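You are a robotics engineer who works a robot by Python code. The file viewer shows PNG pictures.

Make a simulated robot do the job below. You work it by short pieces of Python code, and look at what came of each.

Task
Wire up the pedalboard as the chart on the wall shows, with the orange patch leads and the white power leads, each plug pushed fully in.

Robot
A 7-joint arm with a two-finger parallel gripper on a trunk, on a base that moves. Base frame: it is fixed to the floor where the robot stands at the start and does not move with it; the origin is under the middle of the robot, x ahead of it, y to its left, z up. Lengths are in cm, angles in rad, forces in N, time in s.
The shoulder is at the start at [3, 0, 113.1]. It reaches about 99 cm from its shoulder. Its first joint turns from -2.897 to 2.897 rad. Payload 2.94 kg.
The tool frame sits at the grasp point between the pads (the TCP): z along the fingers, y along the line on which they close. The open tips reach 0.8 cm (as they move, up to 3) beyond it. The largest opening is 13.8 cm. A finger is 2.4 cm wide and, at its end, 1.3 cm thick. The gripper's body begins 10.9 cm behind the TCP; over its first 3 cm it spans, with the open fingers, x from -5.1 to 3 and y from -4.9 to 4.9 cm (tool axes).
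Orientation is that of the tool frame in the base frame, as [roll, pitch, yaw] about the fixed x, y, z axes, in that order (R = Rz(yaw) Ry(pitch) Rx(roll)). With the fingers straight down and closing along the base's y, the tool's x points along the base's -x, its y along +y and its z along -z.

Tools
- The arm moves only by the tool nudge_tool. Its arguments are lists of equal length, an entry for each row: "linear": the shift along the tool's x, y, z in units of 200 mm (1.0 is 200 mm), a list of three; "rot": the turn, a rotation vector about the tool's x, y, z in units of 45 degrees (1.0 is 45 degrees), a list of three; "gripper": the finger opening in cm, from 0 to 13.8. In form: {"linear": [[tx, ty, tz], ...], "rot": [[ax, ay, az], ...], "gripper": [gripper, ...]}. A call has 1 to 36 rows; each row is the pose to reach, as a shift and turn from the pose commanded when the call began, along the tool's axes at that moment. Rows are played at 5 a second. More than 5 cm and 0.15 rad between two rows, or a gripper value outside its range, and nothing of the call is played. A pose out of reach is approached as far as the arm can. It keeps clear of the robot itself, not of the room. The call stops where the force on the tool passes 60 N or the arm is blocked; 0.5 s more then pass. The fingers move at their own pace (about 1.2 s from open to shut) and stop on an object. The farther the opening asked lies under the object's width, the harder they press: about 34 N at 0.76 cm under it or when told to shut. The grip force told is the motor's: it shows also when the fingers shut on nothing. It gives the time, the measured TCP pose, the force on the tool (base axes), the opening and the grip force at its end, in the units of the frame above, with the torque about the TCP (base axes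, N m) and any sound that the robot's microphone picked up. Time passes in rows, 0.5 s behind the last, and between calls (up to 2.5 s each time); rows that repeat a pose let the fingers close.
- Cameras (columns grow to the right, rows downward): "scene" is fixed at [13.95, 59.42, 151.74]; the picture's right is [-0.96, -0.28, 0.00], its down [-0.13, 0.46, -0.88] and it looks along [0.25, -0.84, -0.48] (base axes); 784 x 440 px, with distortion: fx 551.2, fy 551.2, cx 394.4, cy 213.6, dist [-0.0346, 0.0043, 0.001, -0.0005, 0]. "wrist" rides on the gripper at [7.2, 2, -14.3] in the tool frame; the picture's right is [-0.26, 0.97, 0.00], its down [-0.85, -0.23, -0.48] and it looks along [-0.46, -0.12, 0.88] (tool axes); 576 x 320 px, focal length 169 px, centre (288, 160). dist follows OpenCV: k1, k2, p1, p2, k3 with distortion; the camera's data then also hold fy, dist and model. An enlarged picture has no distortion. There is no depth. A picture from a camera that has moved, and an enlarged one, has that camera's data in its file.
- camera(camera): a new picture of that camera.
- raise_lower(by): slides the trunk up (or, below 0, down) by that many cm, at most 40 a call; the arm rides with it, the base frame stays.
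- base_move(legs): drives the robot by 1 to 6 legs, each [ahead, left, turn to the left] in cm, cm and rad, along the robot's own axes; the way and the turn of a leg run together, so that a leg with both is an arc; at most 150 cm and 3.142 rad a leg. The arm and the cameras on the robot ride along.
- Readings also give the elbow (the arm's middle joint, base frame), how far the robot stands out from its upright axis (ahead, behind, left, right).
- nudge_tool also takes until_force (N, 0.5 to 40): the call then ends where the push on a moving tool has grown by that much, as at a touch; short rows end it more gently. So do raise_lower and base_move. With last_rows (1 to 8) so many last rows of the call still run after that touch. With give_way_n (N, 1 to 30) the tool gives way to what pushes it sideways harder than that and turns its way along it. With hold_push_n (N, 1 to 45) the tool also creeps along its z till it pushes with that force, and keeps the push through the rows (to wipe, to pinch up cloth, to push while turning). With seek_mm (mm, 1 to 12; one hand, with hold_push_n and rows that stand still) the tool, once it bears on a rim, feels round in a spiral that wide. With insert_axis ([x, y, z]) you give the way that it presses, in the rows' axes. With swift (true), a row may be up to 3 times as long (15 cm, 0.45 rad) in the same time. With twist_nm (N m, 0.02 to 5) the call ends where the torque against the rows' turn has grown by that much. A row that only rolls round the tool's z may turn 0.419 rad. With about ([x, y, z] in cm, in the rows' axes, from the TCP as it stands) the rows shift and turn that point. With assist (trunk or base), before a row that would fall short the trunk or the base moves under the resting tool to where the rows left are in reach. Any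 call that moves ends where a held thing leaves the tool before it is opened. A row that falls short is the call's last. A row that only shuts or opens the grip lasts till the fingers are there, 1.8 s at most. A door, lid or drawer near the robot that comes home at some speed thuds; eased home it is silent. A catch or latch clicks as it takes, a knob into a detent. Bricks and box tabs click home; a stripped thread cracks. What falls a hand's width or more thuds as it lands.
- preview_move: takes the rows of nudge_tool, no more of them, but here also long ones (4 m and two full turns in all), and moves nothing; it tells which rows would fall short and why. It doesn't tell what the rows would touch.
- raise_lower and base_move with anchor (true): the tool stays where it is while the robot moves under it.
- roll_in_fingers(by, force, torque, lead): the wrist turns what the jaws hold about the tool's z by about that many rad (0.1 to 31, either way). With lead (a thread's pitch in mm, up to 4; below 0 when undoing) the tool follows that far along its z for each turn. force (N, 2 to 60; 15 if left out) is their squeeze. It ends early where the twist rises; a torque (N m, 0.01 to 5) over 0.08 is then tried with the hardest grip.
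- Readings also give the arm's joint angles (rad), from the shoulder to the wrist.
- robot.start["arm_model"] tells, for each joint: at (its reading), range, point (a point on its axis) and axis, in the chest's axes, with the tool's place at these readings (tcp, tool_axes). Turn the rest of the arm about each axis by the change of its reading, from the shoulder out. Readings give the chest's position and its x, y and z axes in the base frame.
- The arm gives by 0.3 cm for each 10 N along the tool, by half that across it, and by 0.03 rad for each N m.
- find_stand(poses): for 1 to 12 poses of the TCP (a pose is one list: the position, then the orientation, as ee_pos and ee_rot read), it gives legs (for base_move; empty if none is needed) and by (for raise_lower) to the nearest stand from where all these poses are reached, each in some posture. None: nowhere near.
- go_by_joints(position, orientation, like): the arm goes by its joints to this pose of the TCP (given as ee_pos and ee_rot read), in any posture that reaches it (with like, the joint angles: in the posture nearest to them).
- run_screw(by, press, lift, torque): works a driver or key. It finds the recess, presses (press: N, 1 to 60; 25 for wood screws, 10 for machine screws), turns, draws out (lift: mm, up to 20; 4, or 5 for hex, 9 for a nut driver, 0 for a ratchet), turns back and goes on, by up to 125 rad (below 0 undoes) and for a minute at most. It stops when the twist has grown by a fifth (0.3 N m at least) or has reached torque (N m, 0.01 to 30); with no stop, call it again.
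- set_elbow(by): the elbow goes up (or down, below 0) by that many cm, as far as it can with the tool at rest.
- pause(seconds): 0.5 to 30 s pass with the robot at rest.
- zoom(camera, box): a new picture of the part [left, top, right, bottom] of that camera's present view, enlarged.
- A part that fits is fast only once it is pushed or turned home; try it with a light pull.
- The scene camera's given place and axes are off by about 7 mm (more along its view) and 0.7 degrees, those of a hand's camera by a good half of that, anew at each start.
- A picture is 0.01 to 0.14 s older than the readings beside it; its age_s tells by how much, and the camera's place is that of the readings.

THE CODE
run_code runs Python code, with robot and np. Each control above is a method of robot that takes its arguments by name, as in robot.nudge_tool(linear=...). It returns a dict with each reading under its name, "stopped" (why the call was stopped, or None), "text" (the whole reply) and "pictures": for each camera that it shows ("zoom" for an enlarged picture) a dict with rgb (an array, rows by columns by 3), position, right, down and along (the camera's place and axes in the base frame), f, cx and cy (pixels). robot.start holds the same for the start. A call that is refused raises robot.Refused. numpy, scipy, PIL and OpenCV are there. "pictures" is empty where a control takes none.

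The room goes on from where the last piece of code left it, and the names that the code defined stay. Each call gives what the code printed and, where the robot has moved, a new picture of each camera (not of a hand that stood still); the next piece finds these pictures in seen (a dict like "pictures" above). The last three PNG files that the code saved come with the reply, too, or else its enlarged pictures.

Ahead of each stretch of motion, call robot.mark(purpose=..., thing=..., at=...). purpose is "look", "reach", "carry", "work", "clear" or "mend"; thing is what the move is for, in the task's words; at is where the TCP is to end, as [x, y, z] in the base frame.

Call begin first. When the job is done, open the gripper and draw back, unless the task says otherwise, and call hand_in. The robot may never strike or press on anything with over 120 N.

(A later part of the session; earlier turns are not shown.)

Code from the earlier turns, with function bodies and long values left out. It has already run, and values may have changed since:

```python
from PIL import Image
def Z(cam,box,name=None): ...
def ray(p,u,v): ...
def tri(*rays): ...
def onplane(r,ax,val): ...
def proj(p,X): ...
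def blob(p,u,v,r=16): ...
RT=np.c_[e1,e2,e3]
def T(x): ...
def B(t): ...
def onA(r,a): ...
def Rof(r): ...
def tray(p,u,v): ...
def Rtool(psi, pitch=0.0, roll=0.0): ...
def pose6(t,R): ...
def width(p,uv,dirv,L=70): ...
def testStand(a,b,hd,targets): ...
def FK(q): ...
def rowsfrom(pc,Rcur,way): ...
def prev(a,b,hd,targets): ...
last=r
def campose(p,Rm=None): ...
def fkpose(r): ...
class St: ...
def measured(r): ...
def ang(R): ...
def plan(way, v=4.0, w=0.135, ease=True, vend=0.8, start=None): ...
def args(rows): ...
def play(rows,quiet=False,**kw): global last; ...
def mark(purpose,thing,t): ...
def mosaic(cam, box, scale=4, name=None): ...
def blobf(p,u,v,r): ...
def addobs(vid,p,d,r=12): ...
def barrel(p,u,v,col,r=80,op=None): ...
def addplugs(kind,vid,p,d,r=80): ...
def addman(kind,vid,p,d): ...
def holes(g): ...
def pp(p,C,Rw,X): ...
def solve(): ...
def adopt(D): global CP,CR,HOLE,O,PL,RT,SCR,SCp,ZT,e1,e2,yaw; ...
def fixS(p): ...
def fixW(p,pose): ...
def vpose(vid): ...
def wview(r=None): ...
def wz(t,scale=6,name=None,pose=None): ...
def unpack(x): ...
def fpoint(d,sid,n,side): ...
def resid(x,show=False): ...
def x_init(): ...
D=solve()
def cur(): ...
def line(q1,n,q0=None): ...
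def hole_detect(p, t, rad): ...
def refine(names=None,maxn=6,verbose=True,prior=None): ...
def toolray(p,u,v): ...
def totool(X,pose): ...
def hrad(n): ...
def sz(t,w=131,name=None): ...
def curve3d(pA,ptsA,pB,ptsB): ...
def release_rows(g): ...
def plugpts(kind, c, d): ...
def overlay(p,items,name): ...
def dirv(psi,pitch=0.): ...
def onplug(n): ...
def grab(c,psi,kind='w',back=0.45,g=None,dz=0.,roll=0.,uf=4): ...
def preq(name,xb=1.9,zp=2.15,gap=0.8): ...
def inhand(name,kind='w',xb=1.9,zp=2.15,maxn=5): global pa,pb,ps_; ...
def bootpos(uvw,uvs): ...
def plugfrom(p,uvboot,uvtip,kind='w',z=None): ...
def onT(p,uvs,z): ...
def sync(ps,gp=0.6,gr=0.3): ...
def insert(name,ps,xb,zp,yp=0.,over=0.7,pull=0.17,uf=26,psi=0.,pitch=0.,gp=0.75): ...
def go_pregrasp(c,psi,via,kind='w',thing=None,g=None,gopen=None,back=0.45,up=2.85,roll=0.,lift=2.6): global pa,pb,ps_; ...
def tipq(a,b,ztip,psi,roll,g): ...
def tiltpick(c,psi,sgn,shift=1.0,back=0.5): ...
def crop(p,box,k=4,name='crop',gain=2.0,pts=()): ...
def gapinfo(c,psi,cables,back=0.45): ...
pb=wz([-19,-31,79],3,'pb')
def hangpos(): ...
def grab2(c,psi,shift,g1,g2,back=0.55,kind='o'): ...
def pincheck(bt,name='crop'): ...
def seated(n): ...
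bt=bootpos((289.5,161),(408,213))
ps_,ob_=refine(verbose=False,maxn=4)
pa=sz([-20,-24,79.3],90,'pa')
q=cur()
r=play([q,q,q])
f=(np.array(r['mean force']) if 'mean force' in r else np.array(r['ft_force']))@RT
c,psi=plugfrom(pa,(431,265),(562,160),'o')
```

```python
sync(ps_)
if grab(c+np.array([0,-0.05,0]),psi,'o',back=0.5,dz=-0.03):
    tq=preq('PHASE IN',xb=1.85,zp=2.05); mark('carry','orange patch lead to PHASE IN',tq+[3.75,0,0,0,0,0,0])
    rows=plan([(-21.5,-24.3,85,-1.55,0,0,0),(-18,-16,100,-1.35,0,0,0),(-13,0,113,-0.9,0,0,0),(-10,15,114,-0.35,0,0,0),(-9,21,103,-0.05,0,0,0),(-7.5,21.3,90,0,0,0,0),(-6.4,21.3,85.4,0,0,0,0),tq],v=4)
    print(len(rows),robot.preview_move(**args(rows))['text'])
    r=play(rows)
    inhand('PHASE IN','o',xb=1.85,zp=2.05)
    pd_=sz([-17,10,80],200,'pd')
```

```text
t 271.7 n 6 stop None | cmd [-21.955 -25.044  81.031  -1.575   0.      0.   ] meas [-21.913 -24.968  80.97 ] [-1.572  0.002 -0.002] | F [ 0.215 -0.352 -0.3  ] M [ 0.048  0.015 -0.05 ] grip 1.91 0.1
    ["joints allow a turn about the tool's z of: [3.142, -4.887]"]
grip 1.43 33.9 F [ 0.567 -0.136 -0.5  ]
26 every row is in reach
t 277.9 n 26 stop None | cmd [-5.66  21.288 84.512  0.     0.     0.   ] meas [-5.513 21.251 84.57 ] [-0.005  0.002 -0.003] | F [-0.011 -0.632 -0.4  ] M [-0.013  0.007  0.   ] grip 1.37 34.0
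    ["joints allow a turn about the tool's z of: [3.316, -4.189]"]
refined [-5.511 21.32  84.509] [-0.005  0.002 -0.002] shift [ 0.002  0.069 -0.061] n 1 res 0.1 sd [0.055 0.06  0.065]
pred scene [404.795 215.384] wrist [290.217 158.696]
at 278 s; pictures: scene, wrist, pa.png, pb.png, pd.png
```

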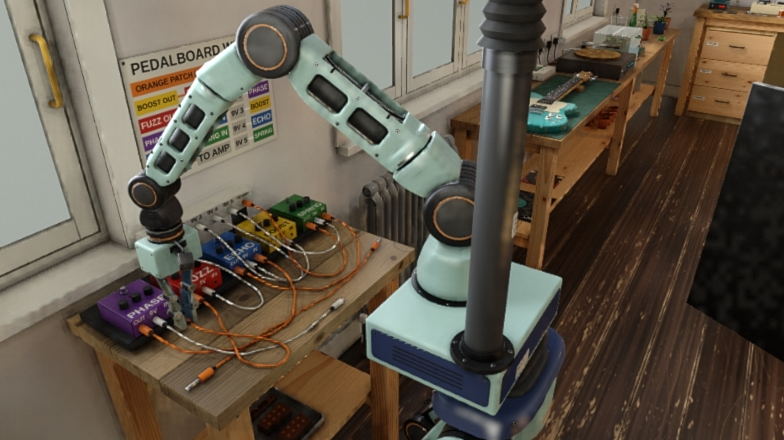

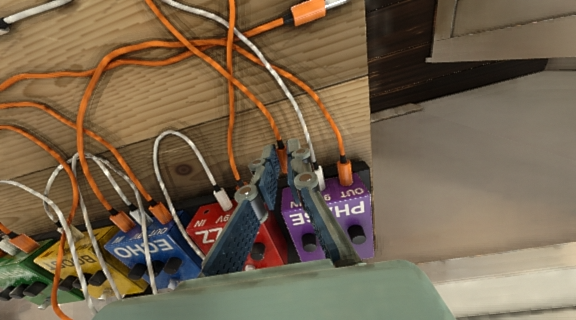

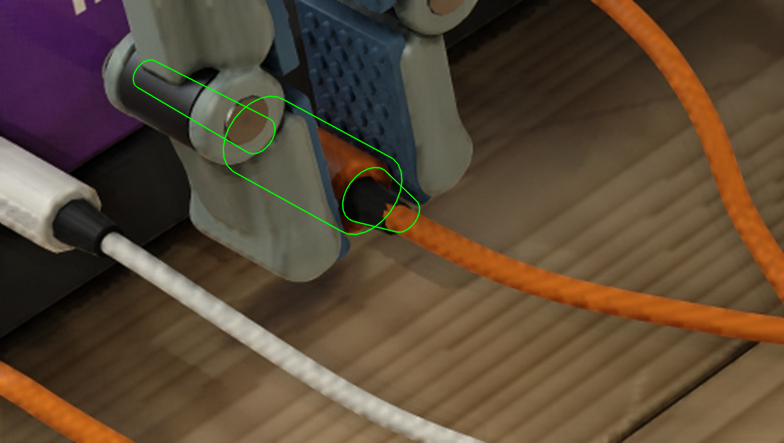

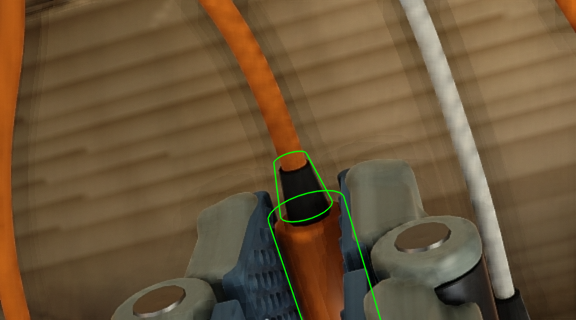

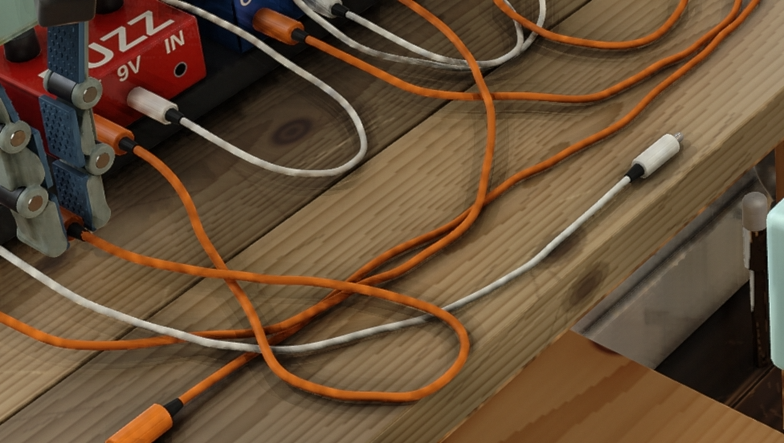

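```python
print('neighbour boot pred',proj(pb,B(HOLE['PHASE 9V']+[-3.74,0,0])),'seen (506,296); scene pred',proj(pa,B(HOLE['PHASE 9V']+[-3.74,0,0])),'seen (111,243)')
bt=bootpos((293,165),(398,213))
X=ps_[0]+ps_[1]@fpoint(D,'n','k1',1)-ps_[1][:,1]*0.3; print(proj(pa,X)-(248,121))
```

```text
neighbour boot pred [507.711 295.748] seen (506,296); scene pred [109.7   238.502] seen (111,243)
boot in tool [1.726 0.023 2.037] miss 0.01
[-0.274  0.894]
at 278 s; pictures: none, as the robot has not moved
```

```python
r=insert('PHASE IN',ps_,bt[0],bt[2]+0.05,gp=0.6,pull=0.22)
ps_,ob_=refine(verbose=False,maxn=4)
pa=sz([-23,-3,79],80,'pa'); pd_=sz([-17,14,80],170,'pd')
```

```text
t 281.4 n 17 stop None | cmd [-2.254 21.288 84.549  0.     0.     0.   ] meas [-1.976 21.304 84.59 ] [-0.001  0.001  0.002] | F [ 3.525 -2.875 -3.7  ] M [-0.04   0.092 -0.05 ] grip 1.37 33.6
    ['mean force: [2.11, -2.15, -3.31]', "joints allow a turn about the tool's z of: [3.316, -4.014]", 'heard: snap']
expected TCP a -2.0340800049431715
refined [-2.086 21.261 84.569] [-0.001  0.001  0.002] shift [-0.11  -0.044 -0.021] n 1 res 0.1 sd [0.044 0.058 0.064]
at 281 s; pictures: scene, wrist, pa.png, pd.png
```

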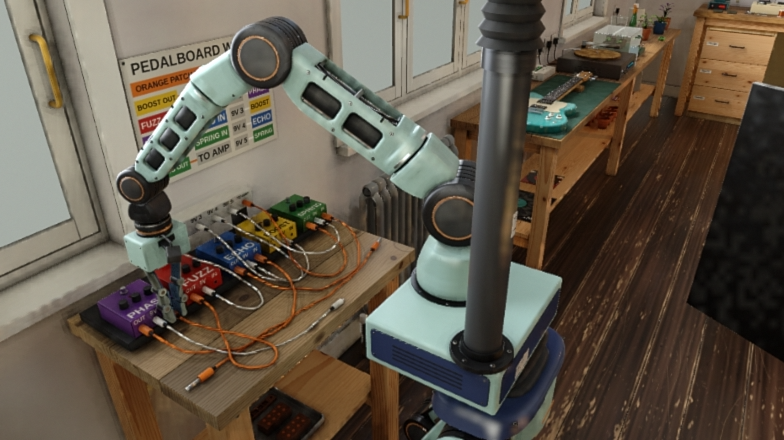

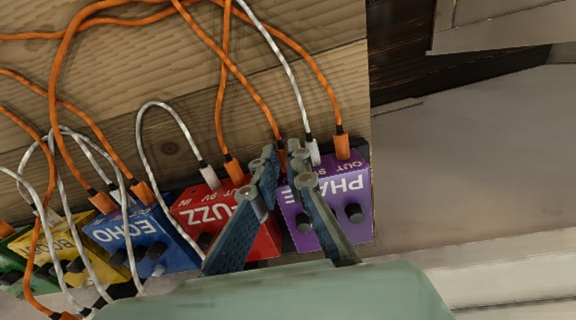

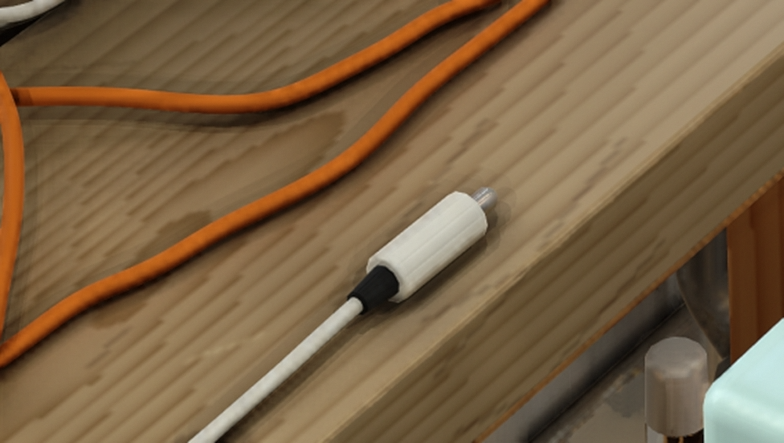

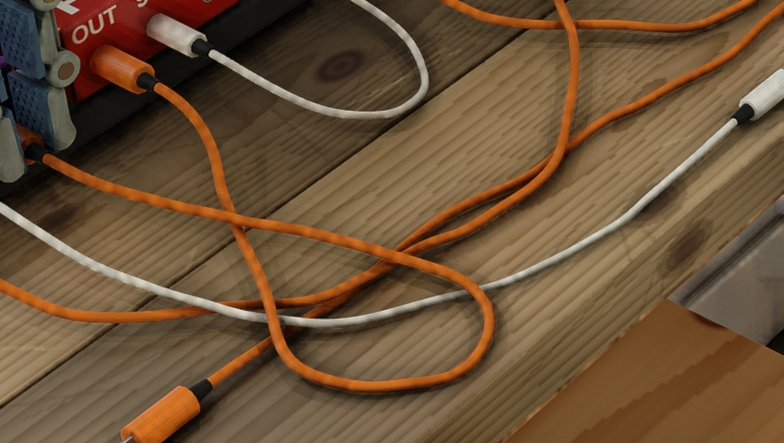

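```python
c,psi=plugfrom(pa,(356,303),(490,193),'w')
go_pregrasp(c,psi,[(-8,18,91.5,-0.35),(-17,8,91.5,-1.0),(-23,-1,87.3,-1.45)],g=1.8,gopen=1.86,lift=3.2)
```

```text
plug [-24.096  -2.736  78.901] psi -1.576 len 4.69
t 285.9 n 16 stop None | cmd [-24.093  -2.286  83.911  -1.576   0.      0.   ] meas [-24.172  -2.249  83.85 ] [-1.575 -0.001 -0.004] | F [ 0.949 -0.016 -0.3  ] M [-0.031  0.032 -0.03 ] grip 1.85 0.0
    ["joints allow a turn about the tool's z of: [2.618, -5.585]"]
refined [-24.213  -2.26   83.809] [-1.575 -0.001 -0.004] shift [-0.04  -0.011 -0.041] n 1 res 0.1 sd [0.067 0.066 0.057]
at 286 s; pictures: scene, wrist, pb.png
```

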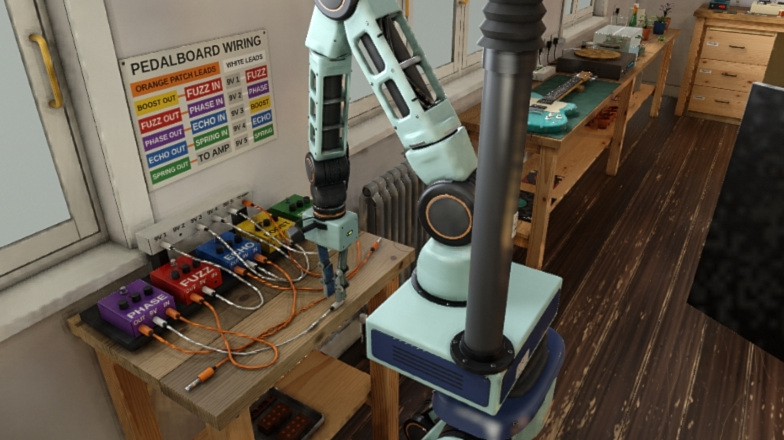

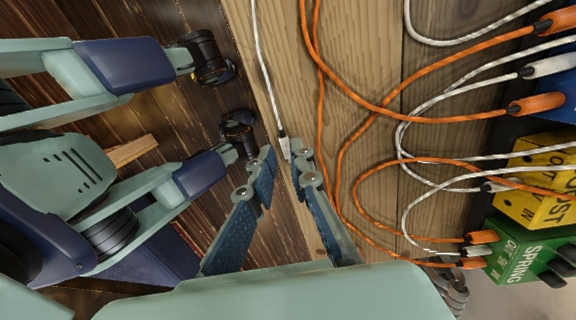

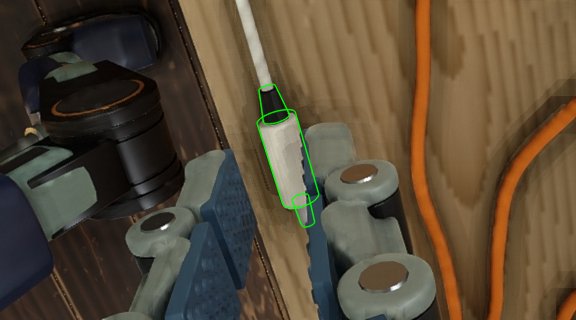

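```python
sync(ps_)
ok=grab(c,psi,dz=-0.05)
way=[(-24.6,-1.8,83.2,-1.62,0,0,0),(-29,4,84,-1.85,0,0,0),(-32.5,13,85.5,-1.9,0,0,0),(-33.5,20,89,-1.7,0,0,0),(-26,21.5,101,-1.2,0,0,0)]
rows=plan(way,v=3.5,vend=1.5)
print(ok,robot.preview_move(**args(rows))['text'])
Image.fromarray(np.zeros((8,8,3),np.uint8)).save('none.png')
```

```text
t 287.5 n 6 stop None | cmd [-24.093  -2.286  81.011  -1.576   0.      0.   ] meas [-23.924  -2.139  81.06 ] [-1.573 -0.001 -0.004] | F [-1.36  -0.008  0.5  ] M [0.013 0.025 0.01 ] grip 1.85 0.0
    ["joints allow a turn about the tool's z of: [2.793, -5.76]"]
grip 1.18 33.7 F [-0.889 -0.175  0.3  ]
True would fall short: row 3, 4, 5, 6, 7, 8, 9 (row 3: joint 4 at its end (1 is at the shoulder); short by 1.9 cm and 0.052 rad; another posture of the arm reaches the last pose; with assist the robot looks for a place from which the rows are in reach)
at 288 s; pictures: scene, wrist, none.png
```

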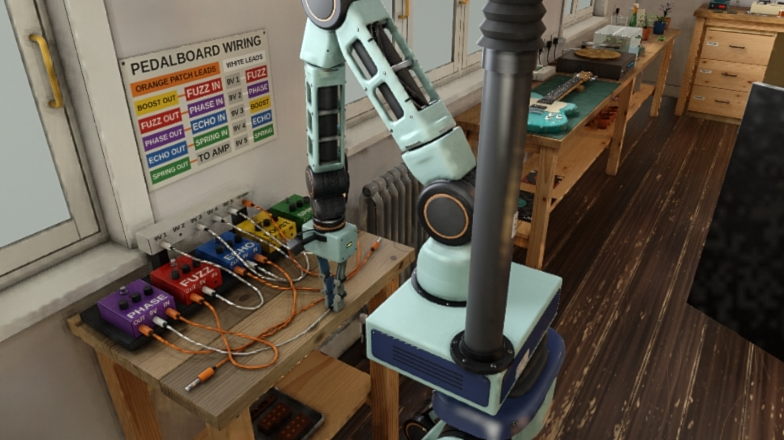

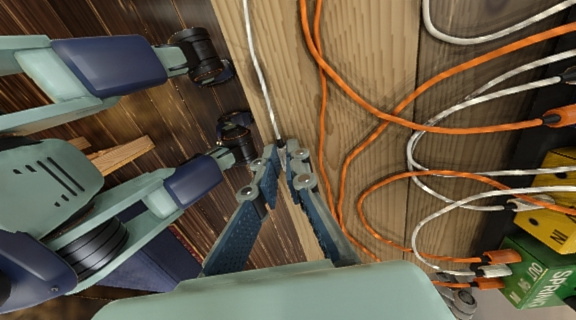

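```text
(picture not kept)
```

```python
way=[(-24.3,-1.8,83.2,-1.62,0,-0.05,0),(-28,4,84,-1.8,0,-0.25,0),(-31.5,13,85.5,-1.85,0,-0.33,0),(-32.7,20,89,-1.7,0,-0.25,0),(-26,21.5,101,-1.2,0,-0.05,0)]
rows=plan(way,v=3.5,vend=1.5)
t_=robot.preview_move(**args(rows))['text'];print(t_)
if t_.startswith('every'):
    tq=preq('9V2',zp=2.12); mark('carry','white power lead to 9V 2',tq+[1.7,0,0,0,0,0,0])
    r=play(rows)
    pd_=sz([-17,20,86],200,'pd')
```

```text
every row is in reach
t 291.6 n 14 stop None | cmd [-26.    21.5  101.    -1.2    0.    -0.05] meas [-25.819  21.354 101.18 ] [-1.2    0.002 -0.047] | F [-0.21   0.668  0.1  ] M [-0.02  -0.038 -0.01 ] grip 1.18 34.1
    ["joints allow a turn about the tool's z of: [1.222, -4.712]"]
at 292 s; pictures: scene, wrist, pd.png
```

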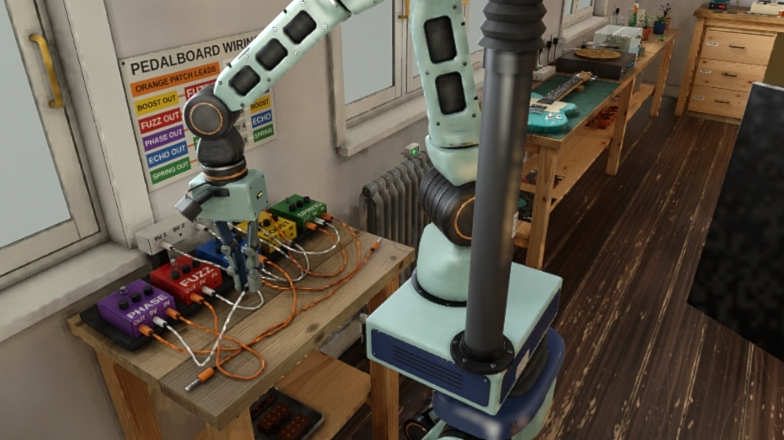

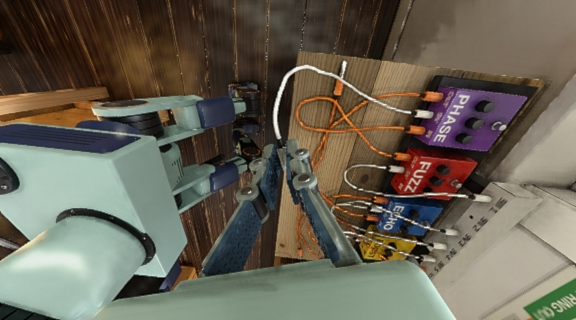

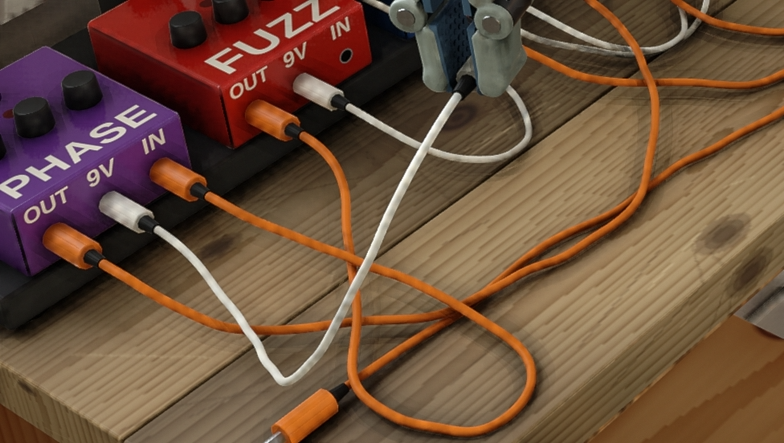

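```python
r=play(plan([(-13,17,101.5,-0.7,0,0,0),(0,10,96,-0.2,0,0,0),(6.6,7.3,tq[2]+0.3,0,0,0,0),tq],v=3.8))
inhand('9V2',zp=2.12)
pe=wz([9,7.2,89.5],3,pose=ps_); overlay(pe,[seated('9V1'),seated('9V3')],'pe')
```

```text
t 294.8 n 13 stop None | cmd [ 8.713  7.19  91.678  0.     0.     0.   ] meas [ 8.783  7.192 91.77 ] [0.002 0.003 0.001] | F [0.131 0.251 0.1  ] M [ 0.    0.   -0.02] grip 1.18 34.3
    ["joints allow a turn about the tool's z of: [3.316, -3.491]"]
refined [ 8.783  7.192 91.77 ] [0.002 0.003 0.001] shift [0. 0. 0.] n 0 res 0 sd [0.09 0.09 0.09]
pred scene [402.318 221.005] wrist [289.601 160.565]
at 295 s; pictures: scene, wrist, pa.png, pb.png, pe.png
```

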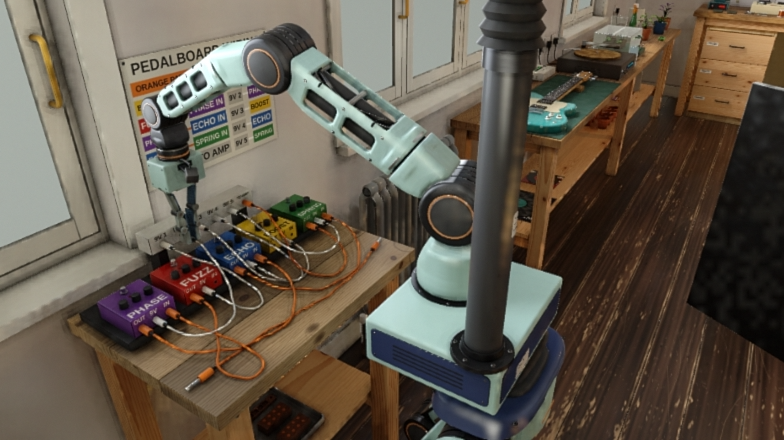

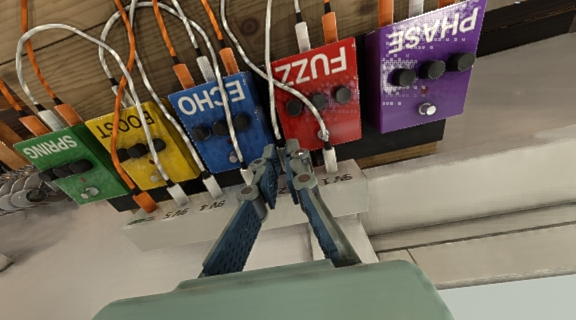

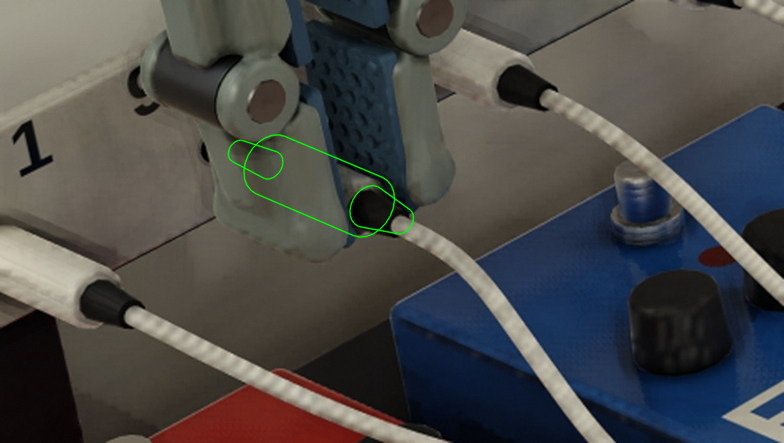

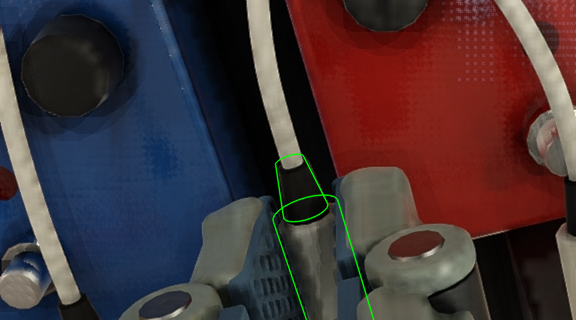

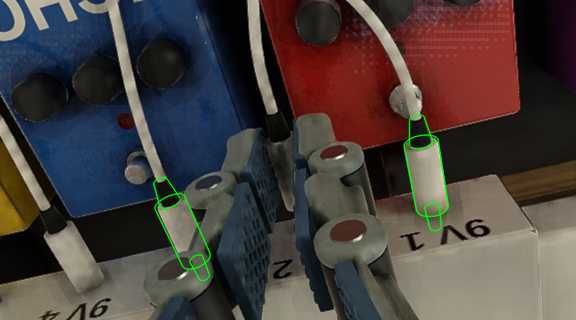

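```python
bt=bootpos((291,164),(400,224))
r=insert('9V2',ps_,bt[0],bt[2],gp=0.6,pull=0.2)
ps_=measured(last)
pa=sz([-18,-24,79.3],90,'pa'); pd_=sz([-11,0,81],250,'pd')
mw=fixW(mosaic('wrist',[72,0,360,160],4,'mw'),ps_)
```

```text
boot in tool [ 1.795 -0.011  2.226] miss 0.001
t 297.6 n 13 stop None | cmd [10.158  7.19  91.784  0.     0.     0.   ] meas [10.33   7.039 91.88 ] [0.    0.003 0.001] | F [ 2.93  -0.651 -2.9  ] M [-0.032  0.001  0.02 ] grip 1.18 33.4
    ['mean force: [1.79, -1.19, -3.13]', "joints allow a turn about the tool's z of: [3.316, -3.491]", 'heard: snap']
expected TCP a 10.35836942671882
at 298 s; pictures: scene, wrist, pa.png, pd.png, mw.png
```

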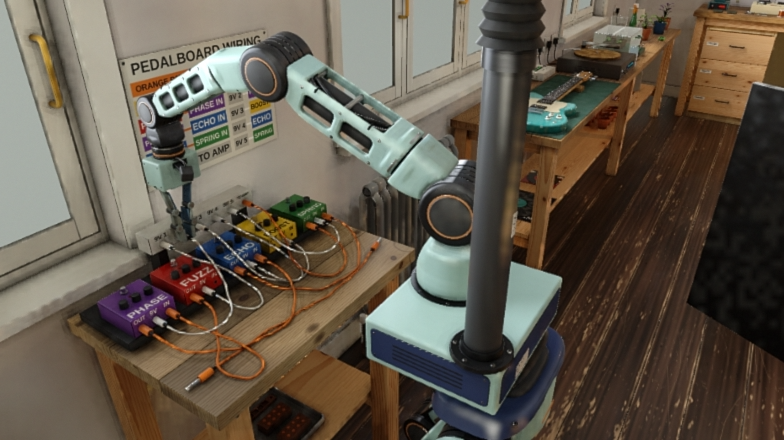

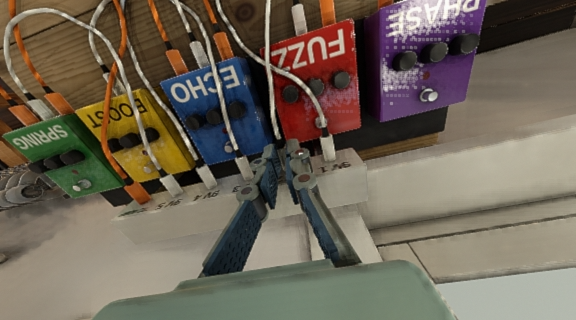

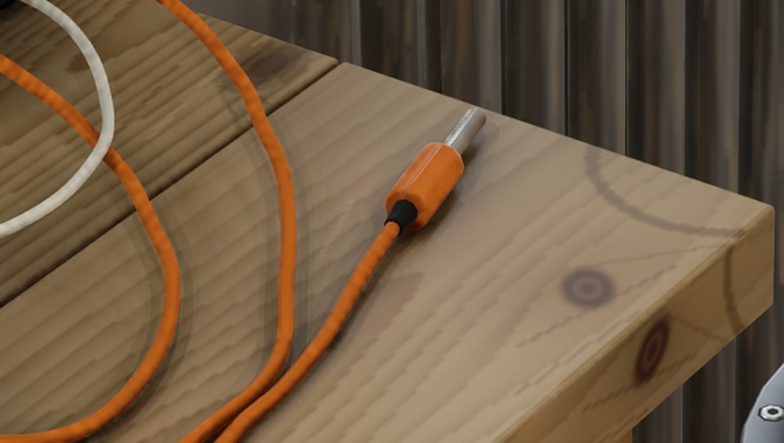

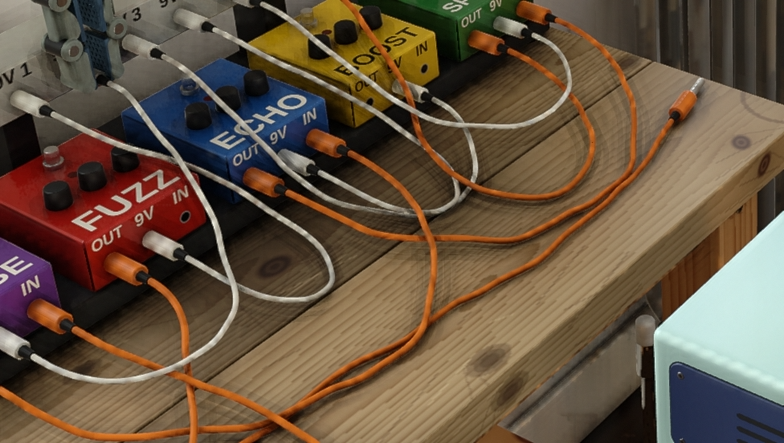

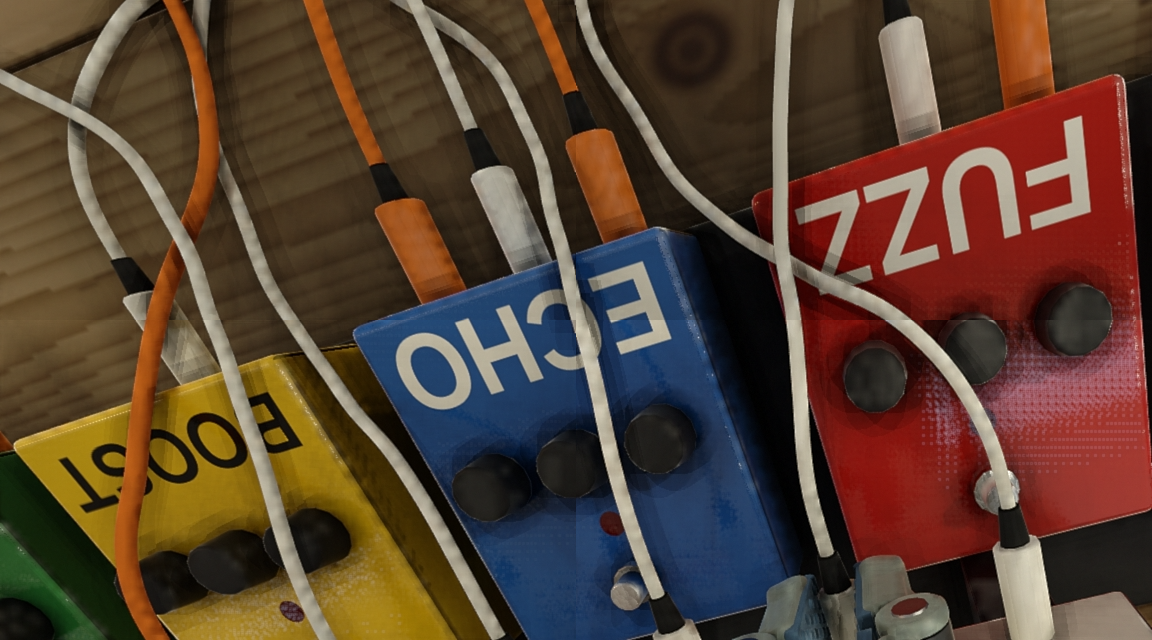

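```python
m1_=sz([-3,-9,83.5],100,'m1'); m2_=sz([-3,9,84],100,'m2')
```

```text
at 298 s; pictures: m1.png, m2.png
```

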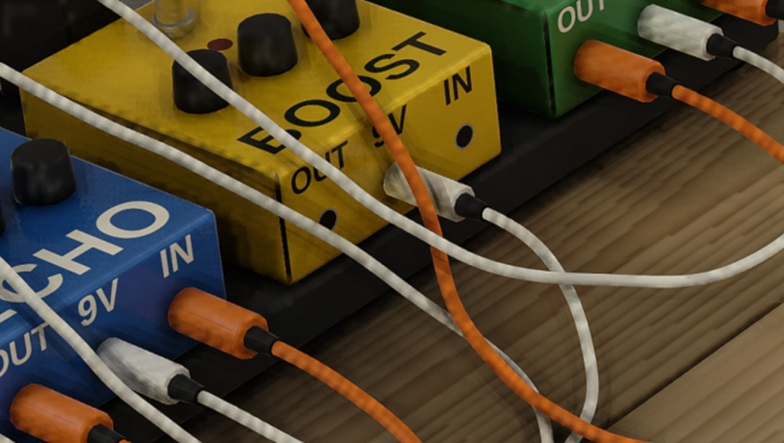

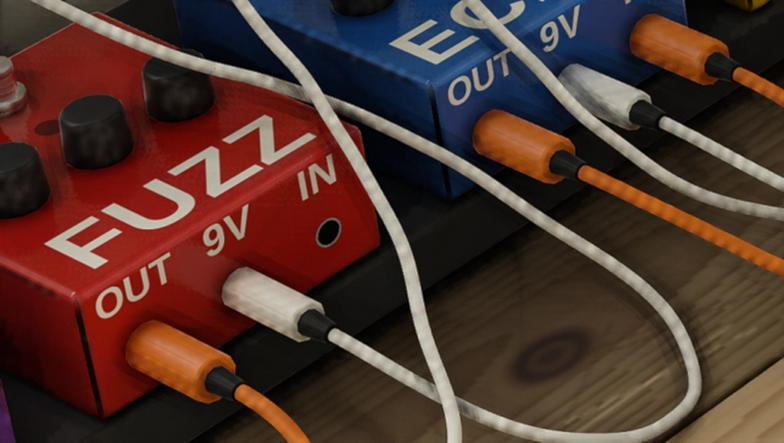

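```python
print('9V4');print(curve3d(mw,[(400,468),(350,403),(300,335),(262,270),(235,200),(215,140)],m1_,[(0,69),(100,122),(200,170),(280,210),(350,252),(410,293),(460,330),(510,368),(540,415)]))
print('9V5');print(curve3d(mw,[(260,465),(235,390),(210,315),(185,245),(150,180),(110,138),(50,100),(5,76)],m1_,[(105,0),(190,62),(270,127),(340,182),(410,228),(480,262),(560,277),(660,282),(730,272),(780,248)]))
print('AMP');print(curve3d(mw,[(128,520),(137,440),(152,345),(178,255),(205,175),(203,80),(175,5)],m1_,[(298,0),(335,58),(380,120),(412,180),(437,240),(452,305),(490,357),(550,408),(620,442)]))
print('9V2');print(curve3d(mw,[(800,400),(790,300),(781,200),(781,100),(786,3)],m2_,[(240,0),(280,52),(322,105),(365,175),(402,245),(422,325),(448,400),(455,440)]))
print('9V1');print(curve3d(mw,[(780,260),(720,220),(660,155),(610,75),(582,3)],m2_,[(240,75),(340,106),(420,143),(500,192),(580,243),(650,293),(690,355),(690,400)]))
c,psi=plugfrom(pa,(394,227),(480,114),'o')
```

```text
9V4
[[ 3.853 -4.273 87.077  0.002]
 [ 1.896 -5.8   85.429  0.   ]
 [-0.321 -7.567 83.419  0.001]
 [-2.69  -9.552 80.653  0.053]
 [-4.21  -8.108 81.943  0.05 ]
 [-6.279 -9.087 80.019  0.013]]
9V5
[[  2.732  -6.989  88.212   0.001]
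 [  0.891  -6.966  87.495   0.002]
 [ -0.894  -6.894  86.849   0.001]
 [ -2.492  -6.767  86.387   0.001]
 [ -5.126  -9.774  82.545   0.002]
 [ -3.127  -3.143  90.828   0.002]
 [ -2.048   0.026  95.105   0.001]
 [ -8.818 -13.185  81.085   0.005]]
AMP
[[  3.068 -11.878  87.932   0.008]
 [  1.206 -11.51   86.498   0.006]
 [ -1.111 -11.192  84.465   0.004]
 [ -3.308 -10.317  82.629   0.006]
 [ -5.115  -8.893  81.567   0.007]
 [ -7.676  -8.49   79.896   0.001]
 [ -8.852  -7.32   80.969   0.   ]]
9V2
[[ 4.926  7.352 88.255  0.006]
 [ 2.725  7.659 86.761  0.003]
 [ 0.507  8.035 85.641  0.001]
 [-1.673  8.614 84.31   0.   ]
 [-3.545  9.357 83.748  0.045]]
9V1
[[ 1.764  7.579 85.581  0.003]
 [ 0.35   6.136 84.151  0.003]
 [-1.837  4.694 82.083  0.005]
 [-5.924  2.324 74.627  0.002]
 [-6.542  3.266 78.939  0.001]]
plug [-17.426 -26.486  79.001] psi -1.345 len 6.73
at 298 s; pictures: none, as the robot has not moved
```

```python
go_pregrasp(c,psi,[(2,0,96.5,-0.3),(-9,-15,94,-0.85),(-16.5,-24.5,87.5,-1.28)],kind='o',g=2.0,gopen=1.72,back=0.7)
pe=wz([-3.5,-9.5,83],4,'pe',pose=ps_); m1_=sz([-4,-9,83],90,'m1')
```

```text
t 301.7 n 16 stop None | cmd [-17.582 -25.804  83.911  -1.345   0.      0.   ] meas [-17.586 -25.829  84.08 ] [-1.346 -0.     0.002] | F [-0.346  0.101  0.7  ] M [0.032 0.031 0.   ] grip 1.97 0.0
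    ["joints allow a turn about the tool's z of: [3.142, -4.538]"]
refined [-17.539 -25.7    84.146] [-1.345 -0.     0.002] shift [0.046 0.129 0.066] n 1 res 0.1 sd [0.077 0.034 0.073]
at 302 s; pictures: scene, wrist, pb.png, pe.png, m1.png
```

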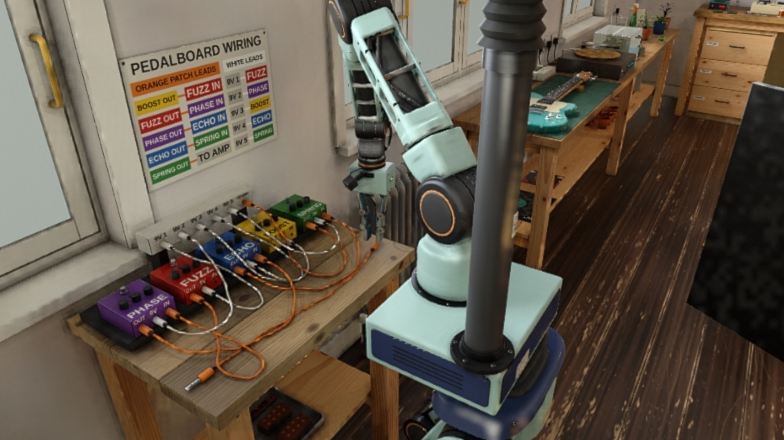

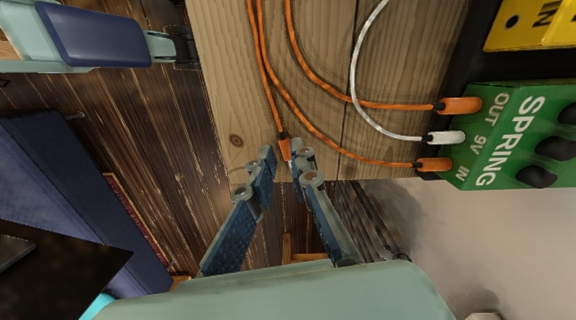

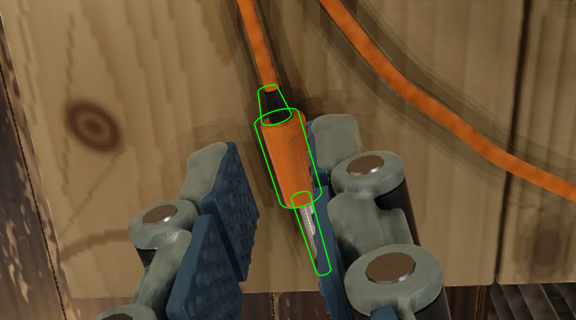

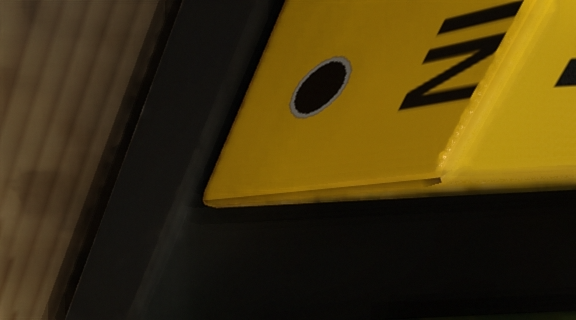

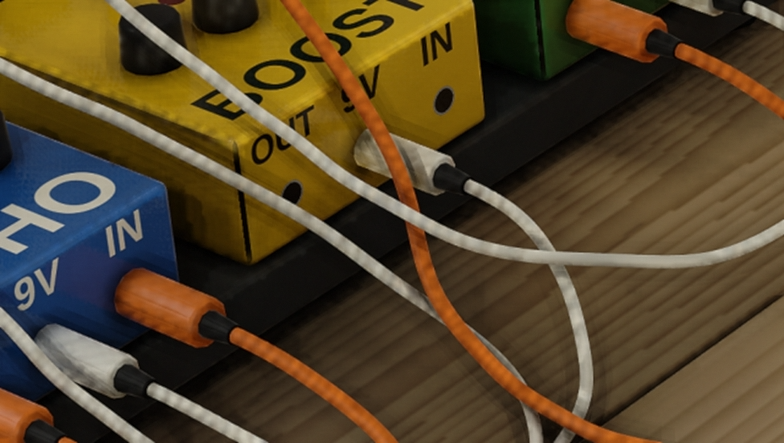

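```python
print(cur(), c, psi)
s=robot.camera(camera='scene'); w=robot.camera(camera='wrist')
from PIL import Image
Image.fromarray(s['pictures']['scene']['rgb']).resize((1568,880),Image.LANCZOS).save('s.png')
Image.fromarray(w['pictures']['wrist']['rgb']).resize((1152,640),Image.LANCZOS).save('w.png')
```

```text
[-17.582 -25.804  83.911  -1.345  -0.      0.      2.   ] [-17.426 -26.486  79.001] -1.3448636317595453
at 302 s; pictures: s.png, w.png
```

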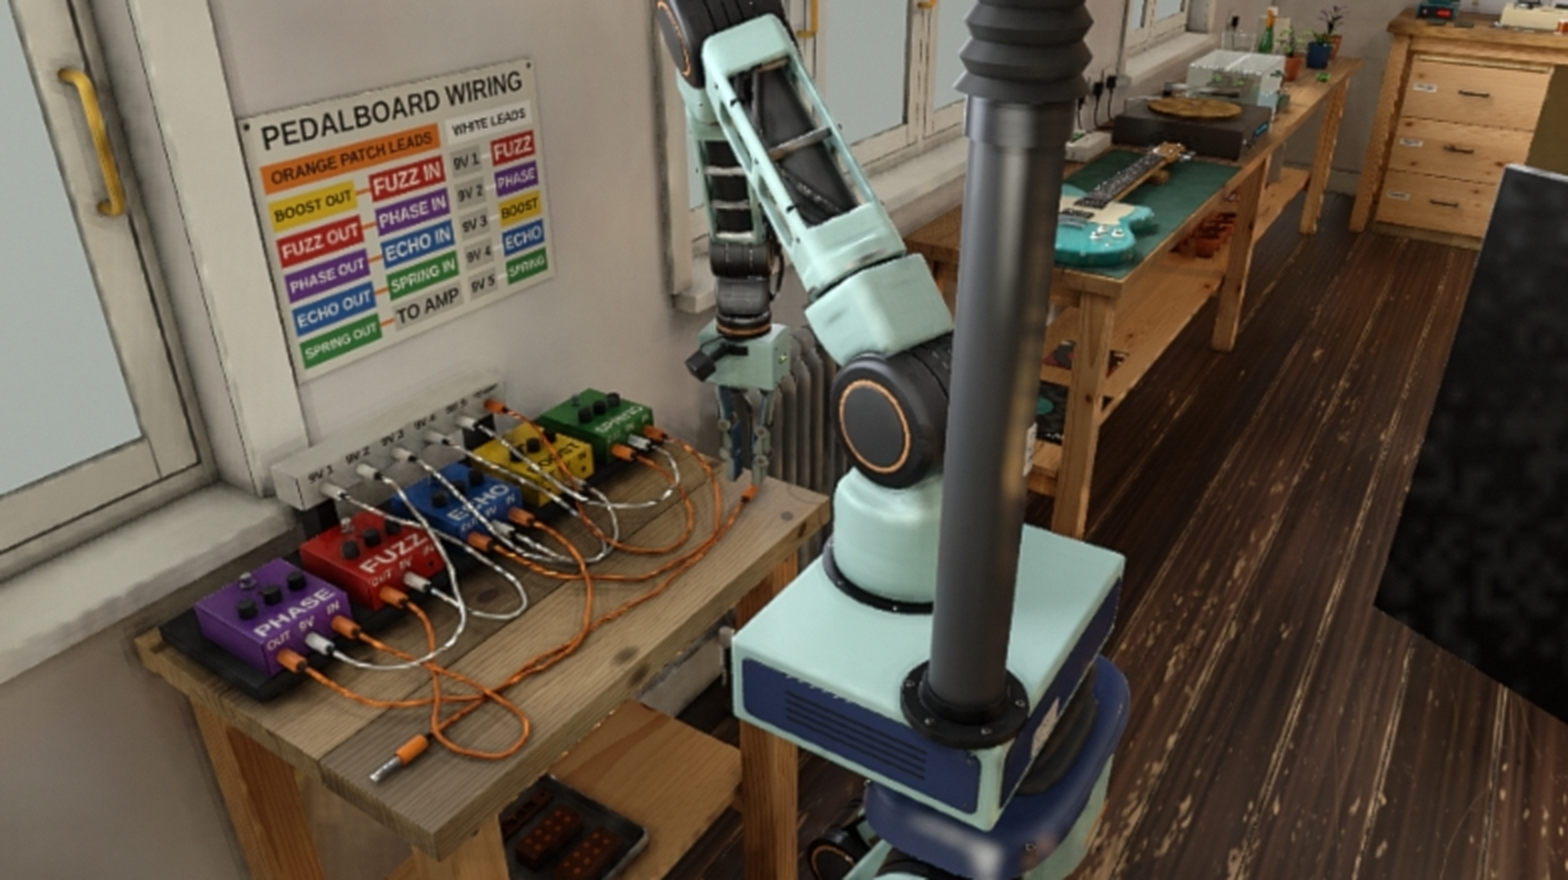

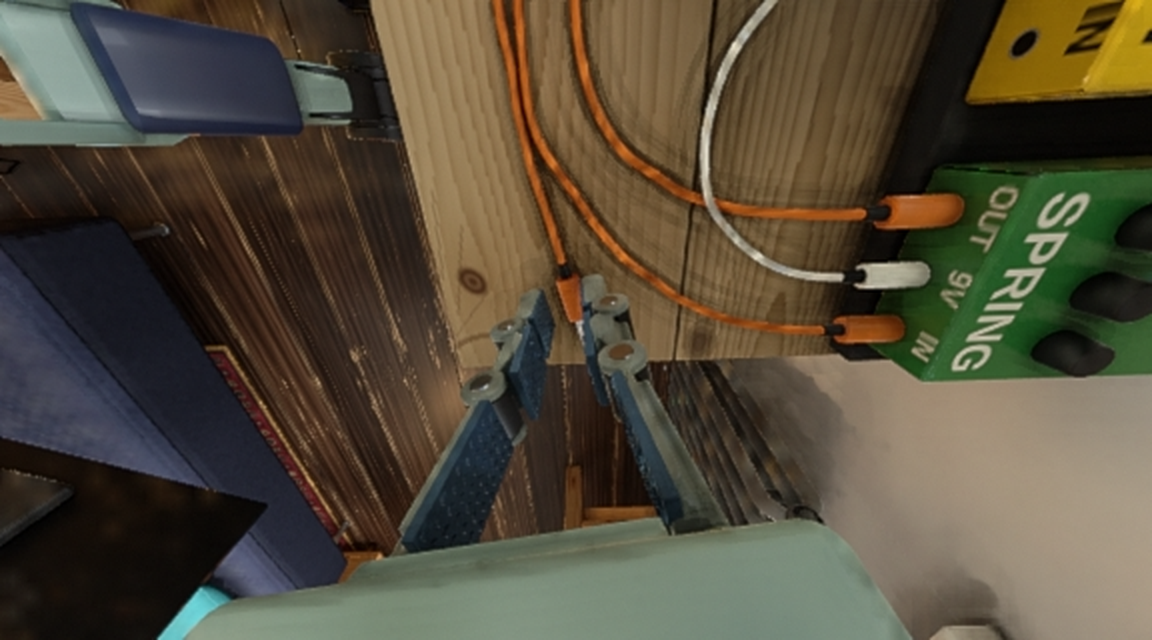

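```python
p1=sz((-15,17,79),150,'z1'); p2=sz((-16,-8,79),150,'z2')
pb=wz((-17.4,-22,79),3,pose=ps_); overlay(pb,[('o',B(np.array([-17.35,-26.5,79.0])),dirv(psi))],'z3')
```

```text
at 302 s; pictures: z1.png, z2.png, z3.png
```

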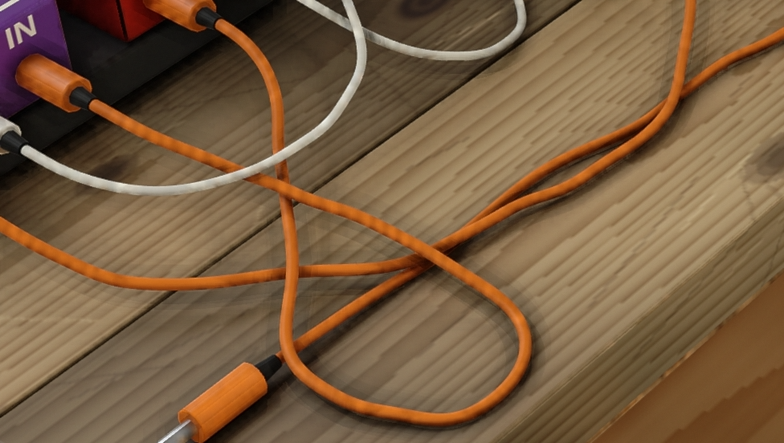

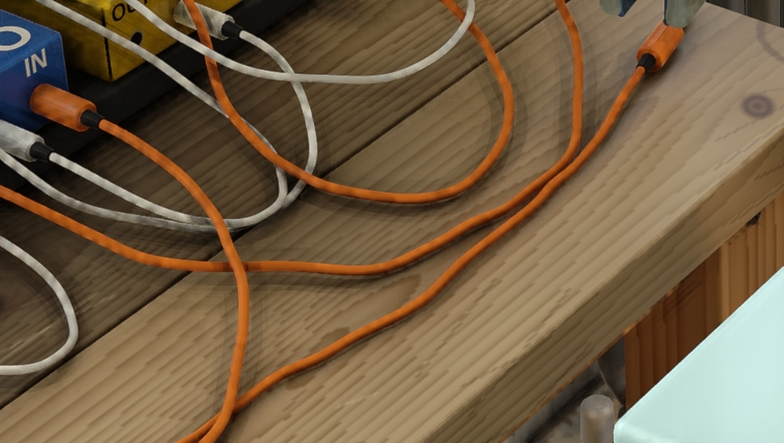

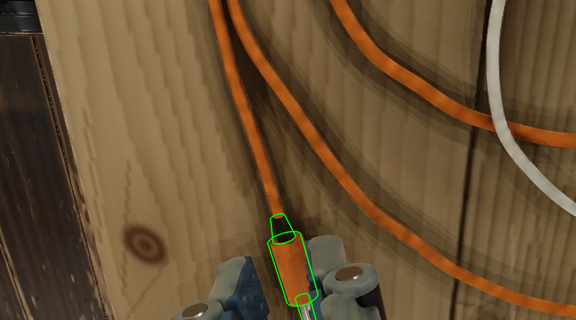

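```python
c=np.array([-17.36,-26.5,79.0])
sync(ps_)
ok=grab(c,psi,'o',back=0.7,dz=-0.03)
print(ok)
way=[(-19,-24,86,-1.3,0,0,0),(-22.5,-17,96,-0.8,0,0,0),(-22,-11,97.5,-0.25,0,0,0),(-19,-9.3,90,0,0,0,0),(-14,-9.1,85.6,0,0,0,0)]
rows=plan(way,v=3.5)
print(robot.preview_move(**args(rows))['text'])
if ok:
    mark('carry','orange plug to BOOST OUT',way[-1][:3])
    r=play(rows)
    p1=sz((-12,5,80),260,'z1')
    inhand('BOOST OUT','o',1.65,2.05)
```

```text
t 303.4 n 6 stop None | cmd [-17.517 -25.818  81.031  -1.345   0.      0.   ] meas [-17.607 -25.794  81.09 ] [-1.345 -0.     0.002] | F [-0.095 -0.03  -0.2  ] M [ 0.025 -0.013 -0.01 ] grip 1.97 0.1
    ["joints allow a turn about the tool's z of: [3.142, -4.538]"]
grip 1.41 33.3 F [ 0.076  0.758 -0.7  ]
True
every row is in reach
t 308.1 n 17 stop None | cmd [-14.   -9.1  85.6   0.    0.    0. ] meas [-14.038  -9.042  85.41 ] [-0.004 -0.002  0.005] | F [-0.572 -0.18  -0.1  ] M [ 0.003 -0.01  -0.01 ] grip 1.41 34.1
    ["joints allow a turn about the tool's z of: [4.189, -3.665]"]
refined [-14.108  -9.061  85.51 ] [-0.004 -0.002  0.005] shift [-0.07  -0.019  0.1  ] n 2 res 0.3 sd [0.027 0.033 0.032]
pred scene [392.976 220.993] wrist [287.587 157.241]
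at 308 s; pictures: scene, wrist, z1.png, pa.png, pb.png
```

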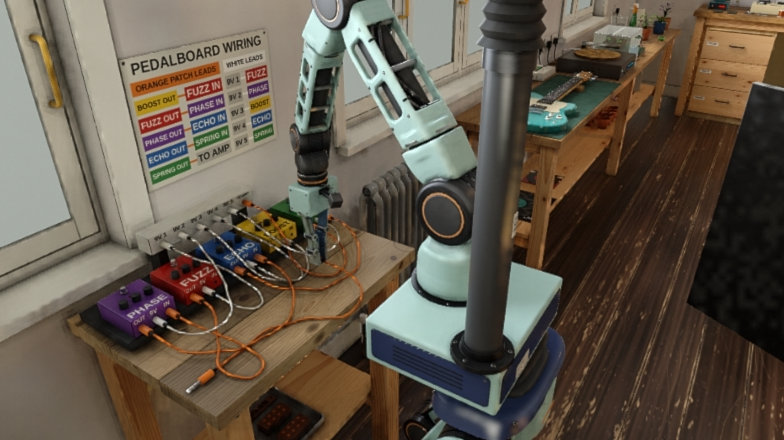

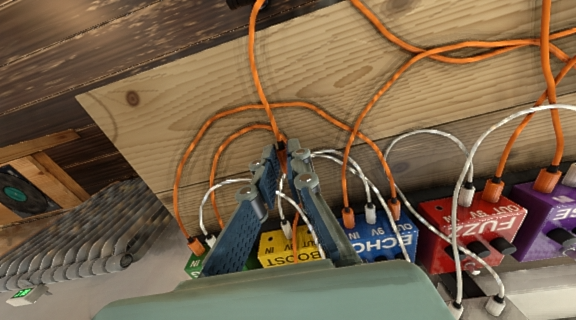

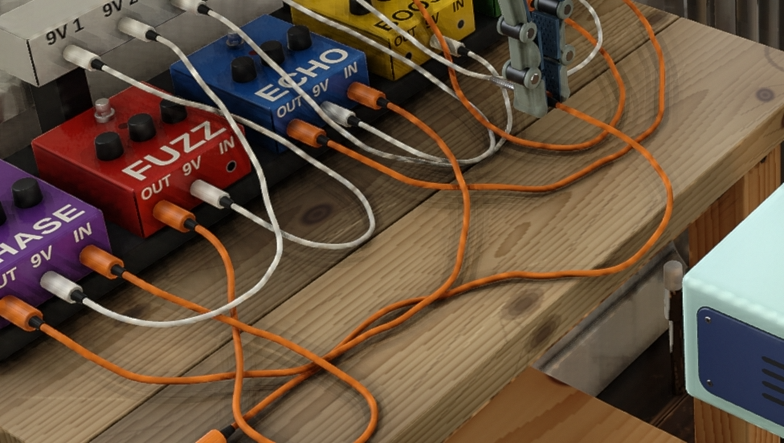

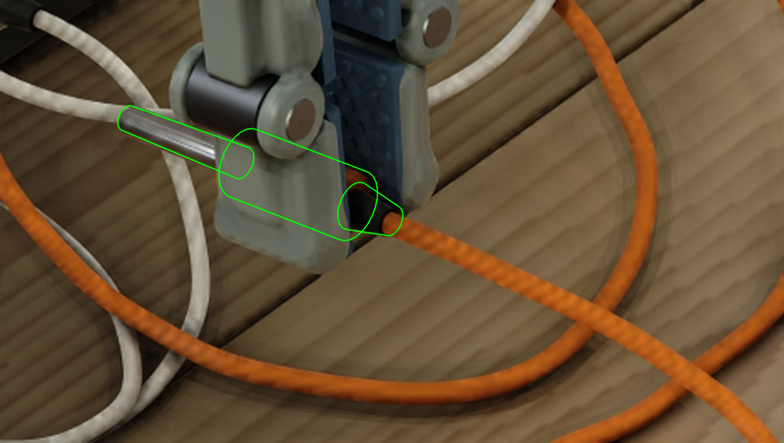

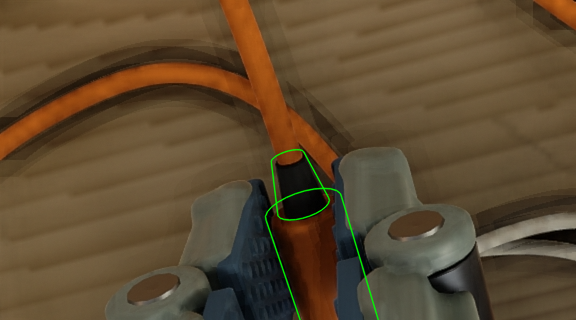

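```python
bt=bootpos((288,157),(393,222))
print(HOLE['BOOST OUT'])
pw=wz((-2.5,-9.1,82.5),5,pose=ps_); pS=sz((-3,-9.1,82.5),90)
from PIL import ImageDraw
def dots(p,pts,name,k=2):
    im=Image.fromarray(p['rgb']).resize((p['rgb'].shape[1]*k,p['rgb'].shape[0]*k),Image.LANCZOS); d=ImageDraw.Draw(im)
    for t,col in pts:
        u,v=proj(p,B(np.array(t,float)))*k; d.ellipse([u-3,v-3,u+3,v+3],fill=col)
    im.save(name+'.png')
axis=[((a,-9.1,82.46),(0,255,0)) for a in range(0,-9,-1)]
l94=[(t,(255,0,0)) for t in [(-1.1,-8,83),(-2.9,-8.7,81.8),(-4.8,-9.2,80.4)]]
l95=[(t,(0,0,255)) for t in [(-0.7,-8.2,85.7),(-2.7,-8.7,84.5),(-4.5,-9.5,83.4),(-6.5,-11,82)]]
lam=[(t,(255,0,255)) for t in [(-1.1,-11.2,84.5),(-3.3,-10.3,82.6),(-5.1,-8.9,81.5)]]
dots(pw,axis+l94+l95+lam,'z1'); dots(pS,axis+l94+l95+lam,'z2')
```

```text
boot in tool [1.647 0.003 2.072] miss 0.003
[-0.    -9.096 82.462]
at 308 s; pictures: z1.png, z2.png
```

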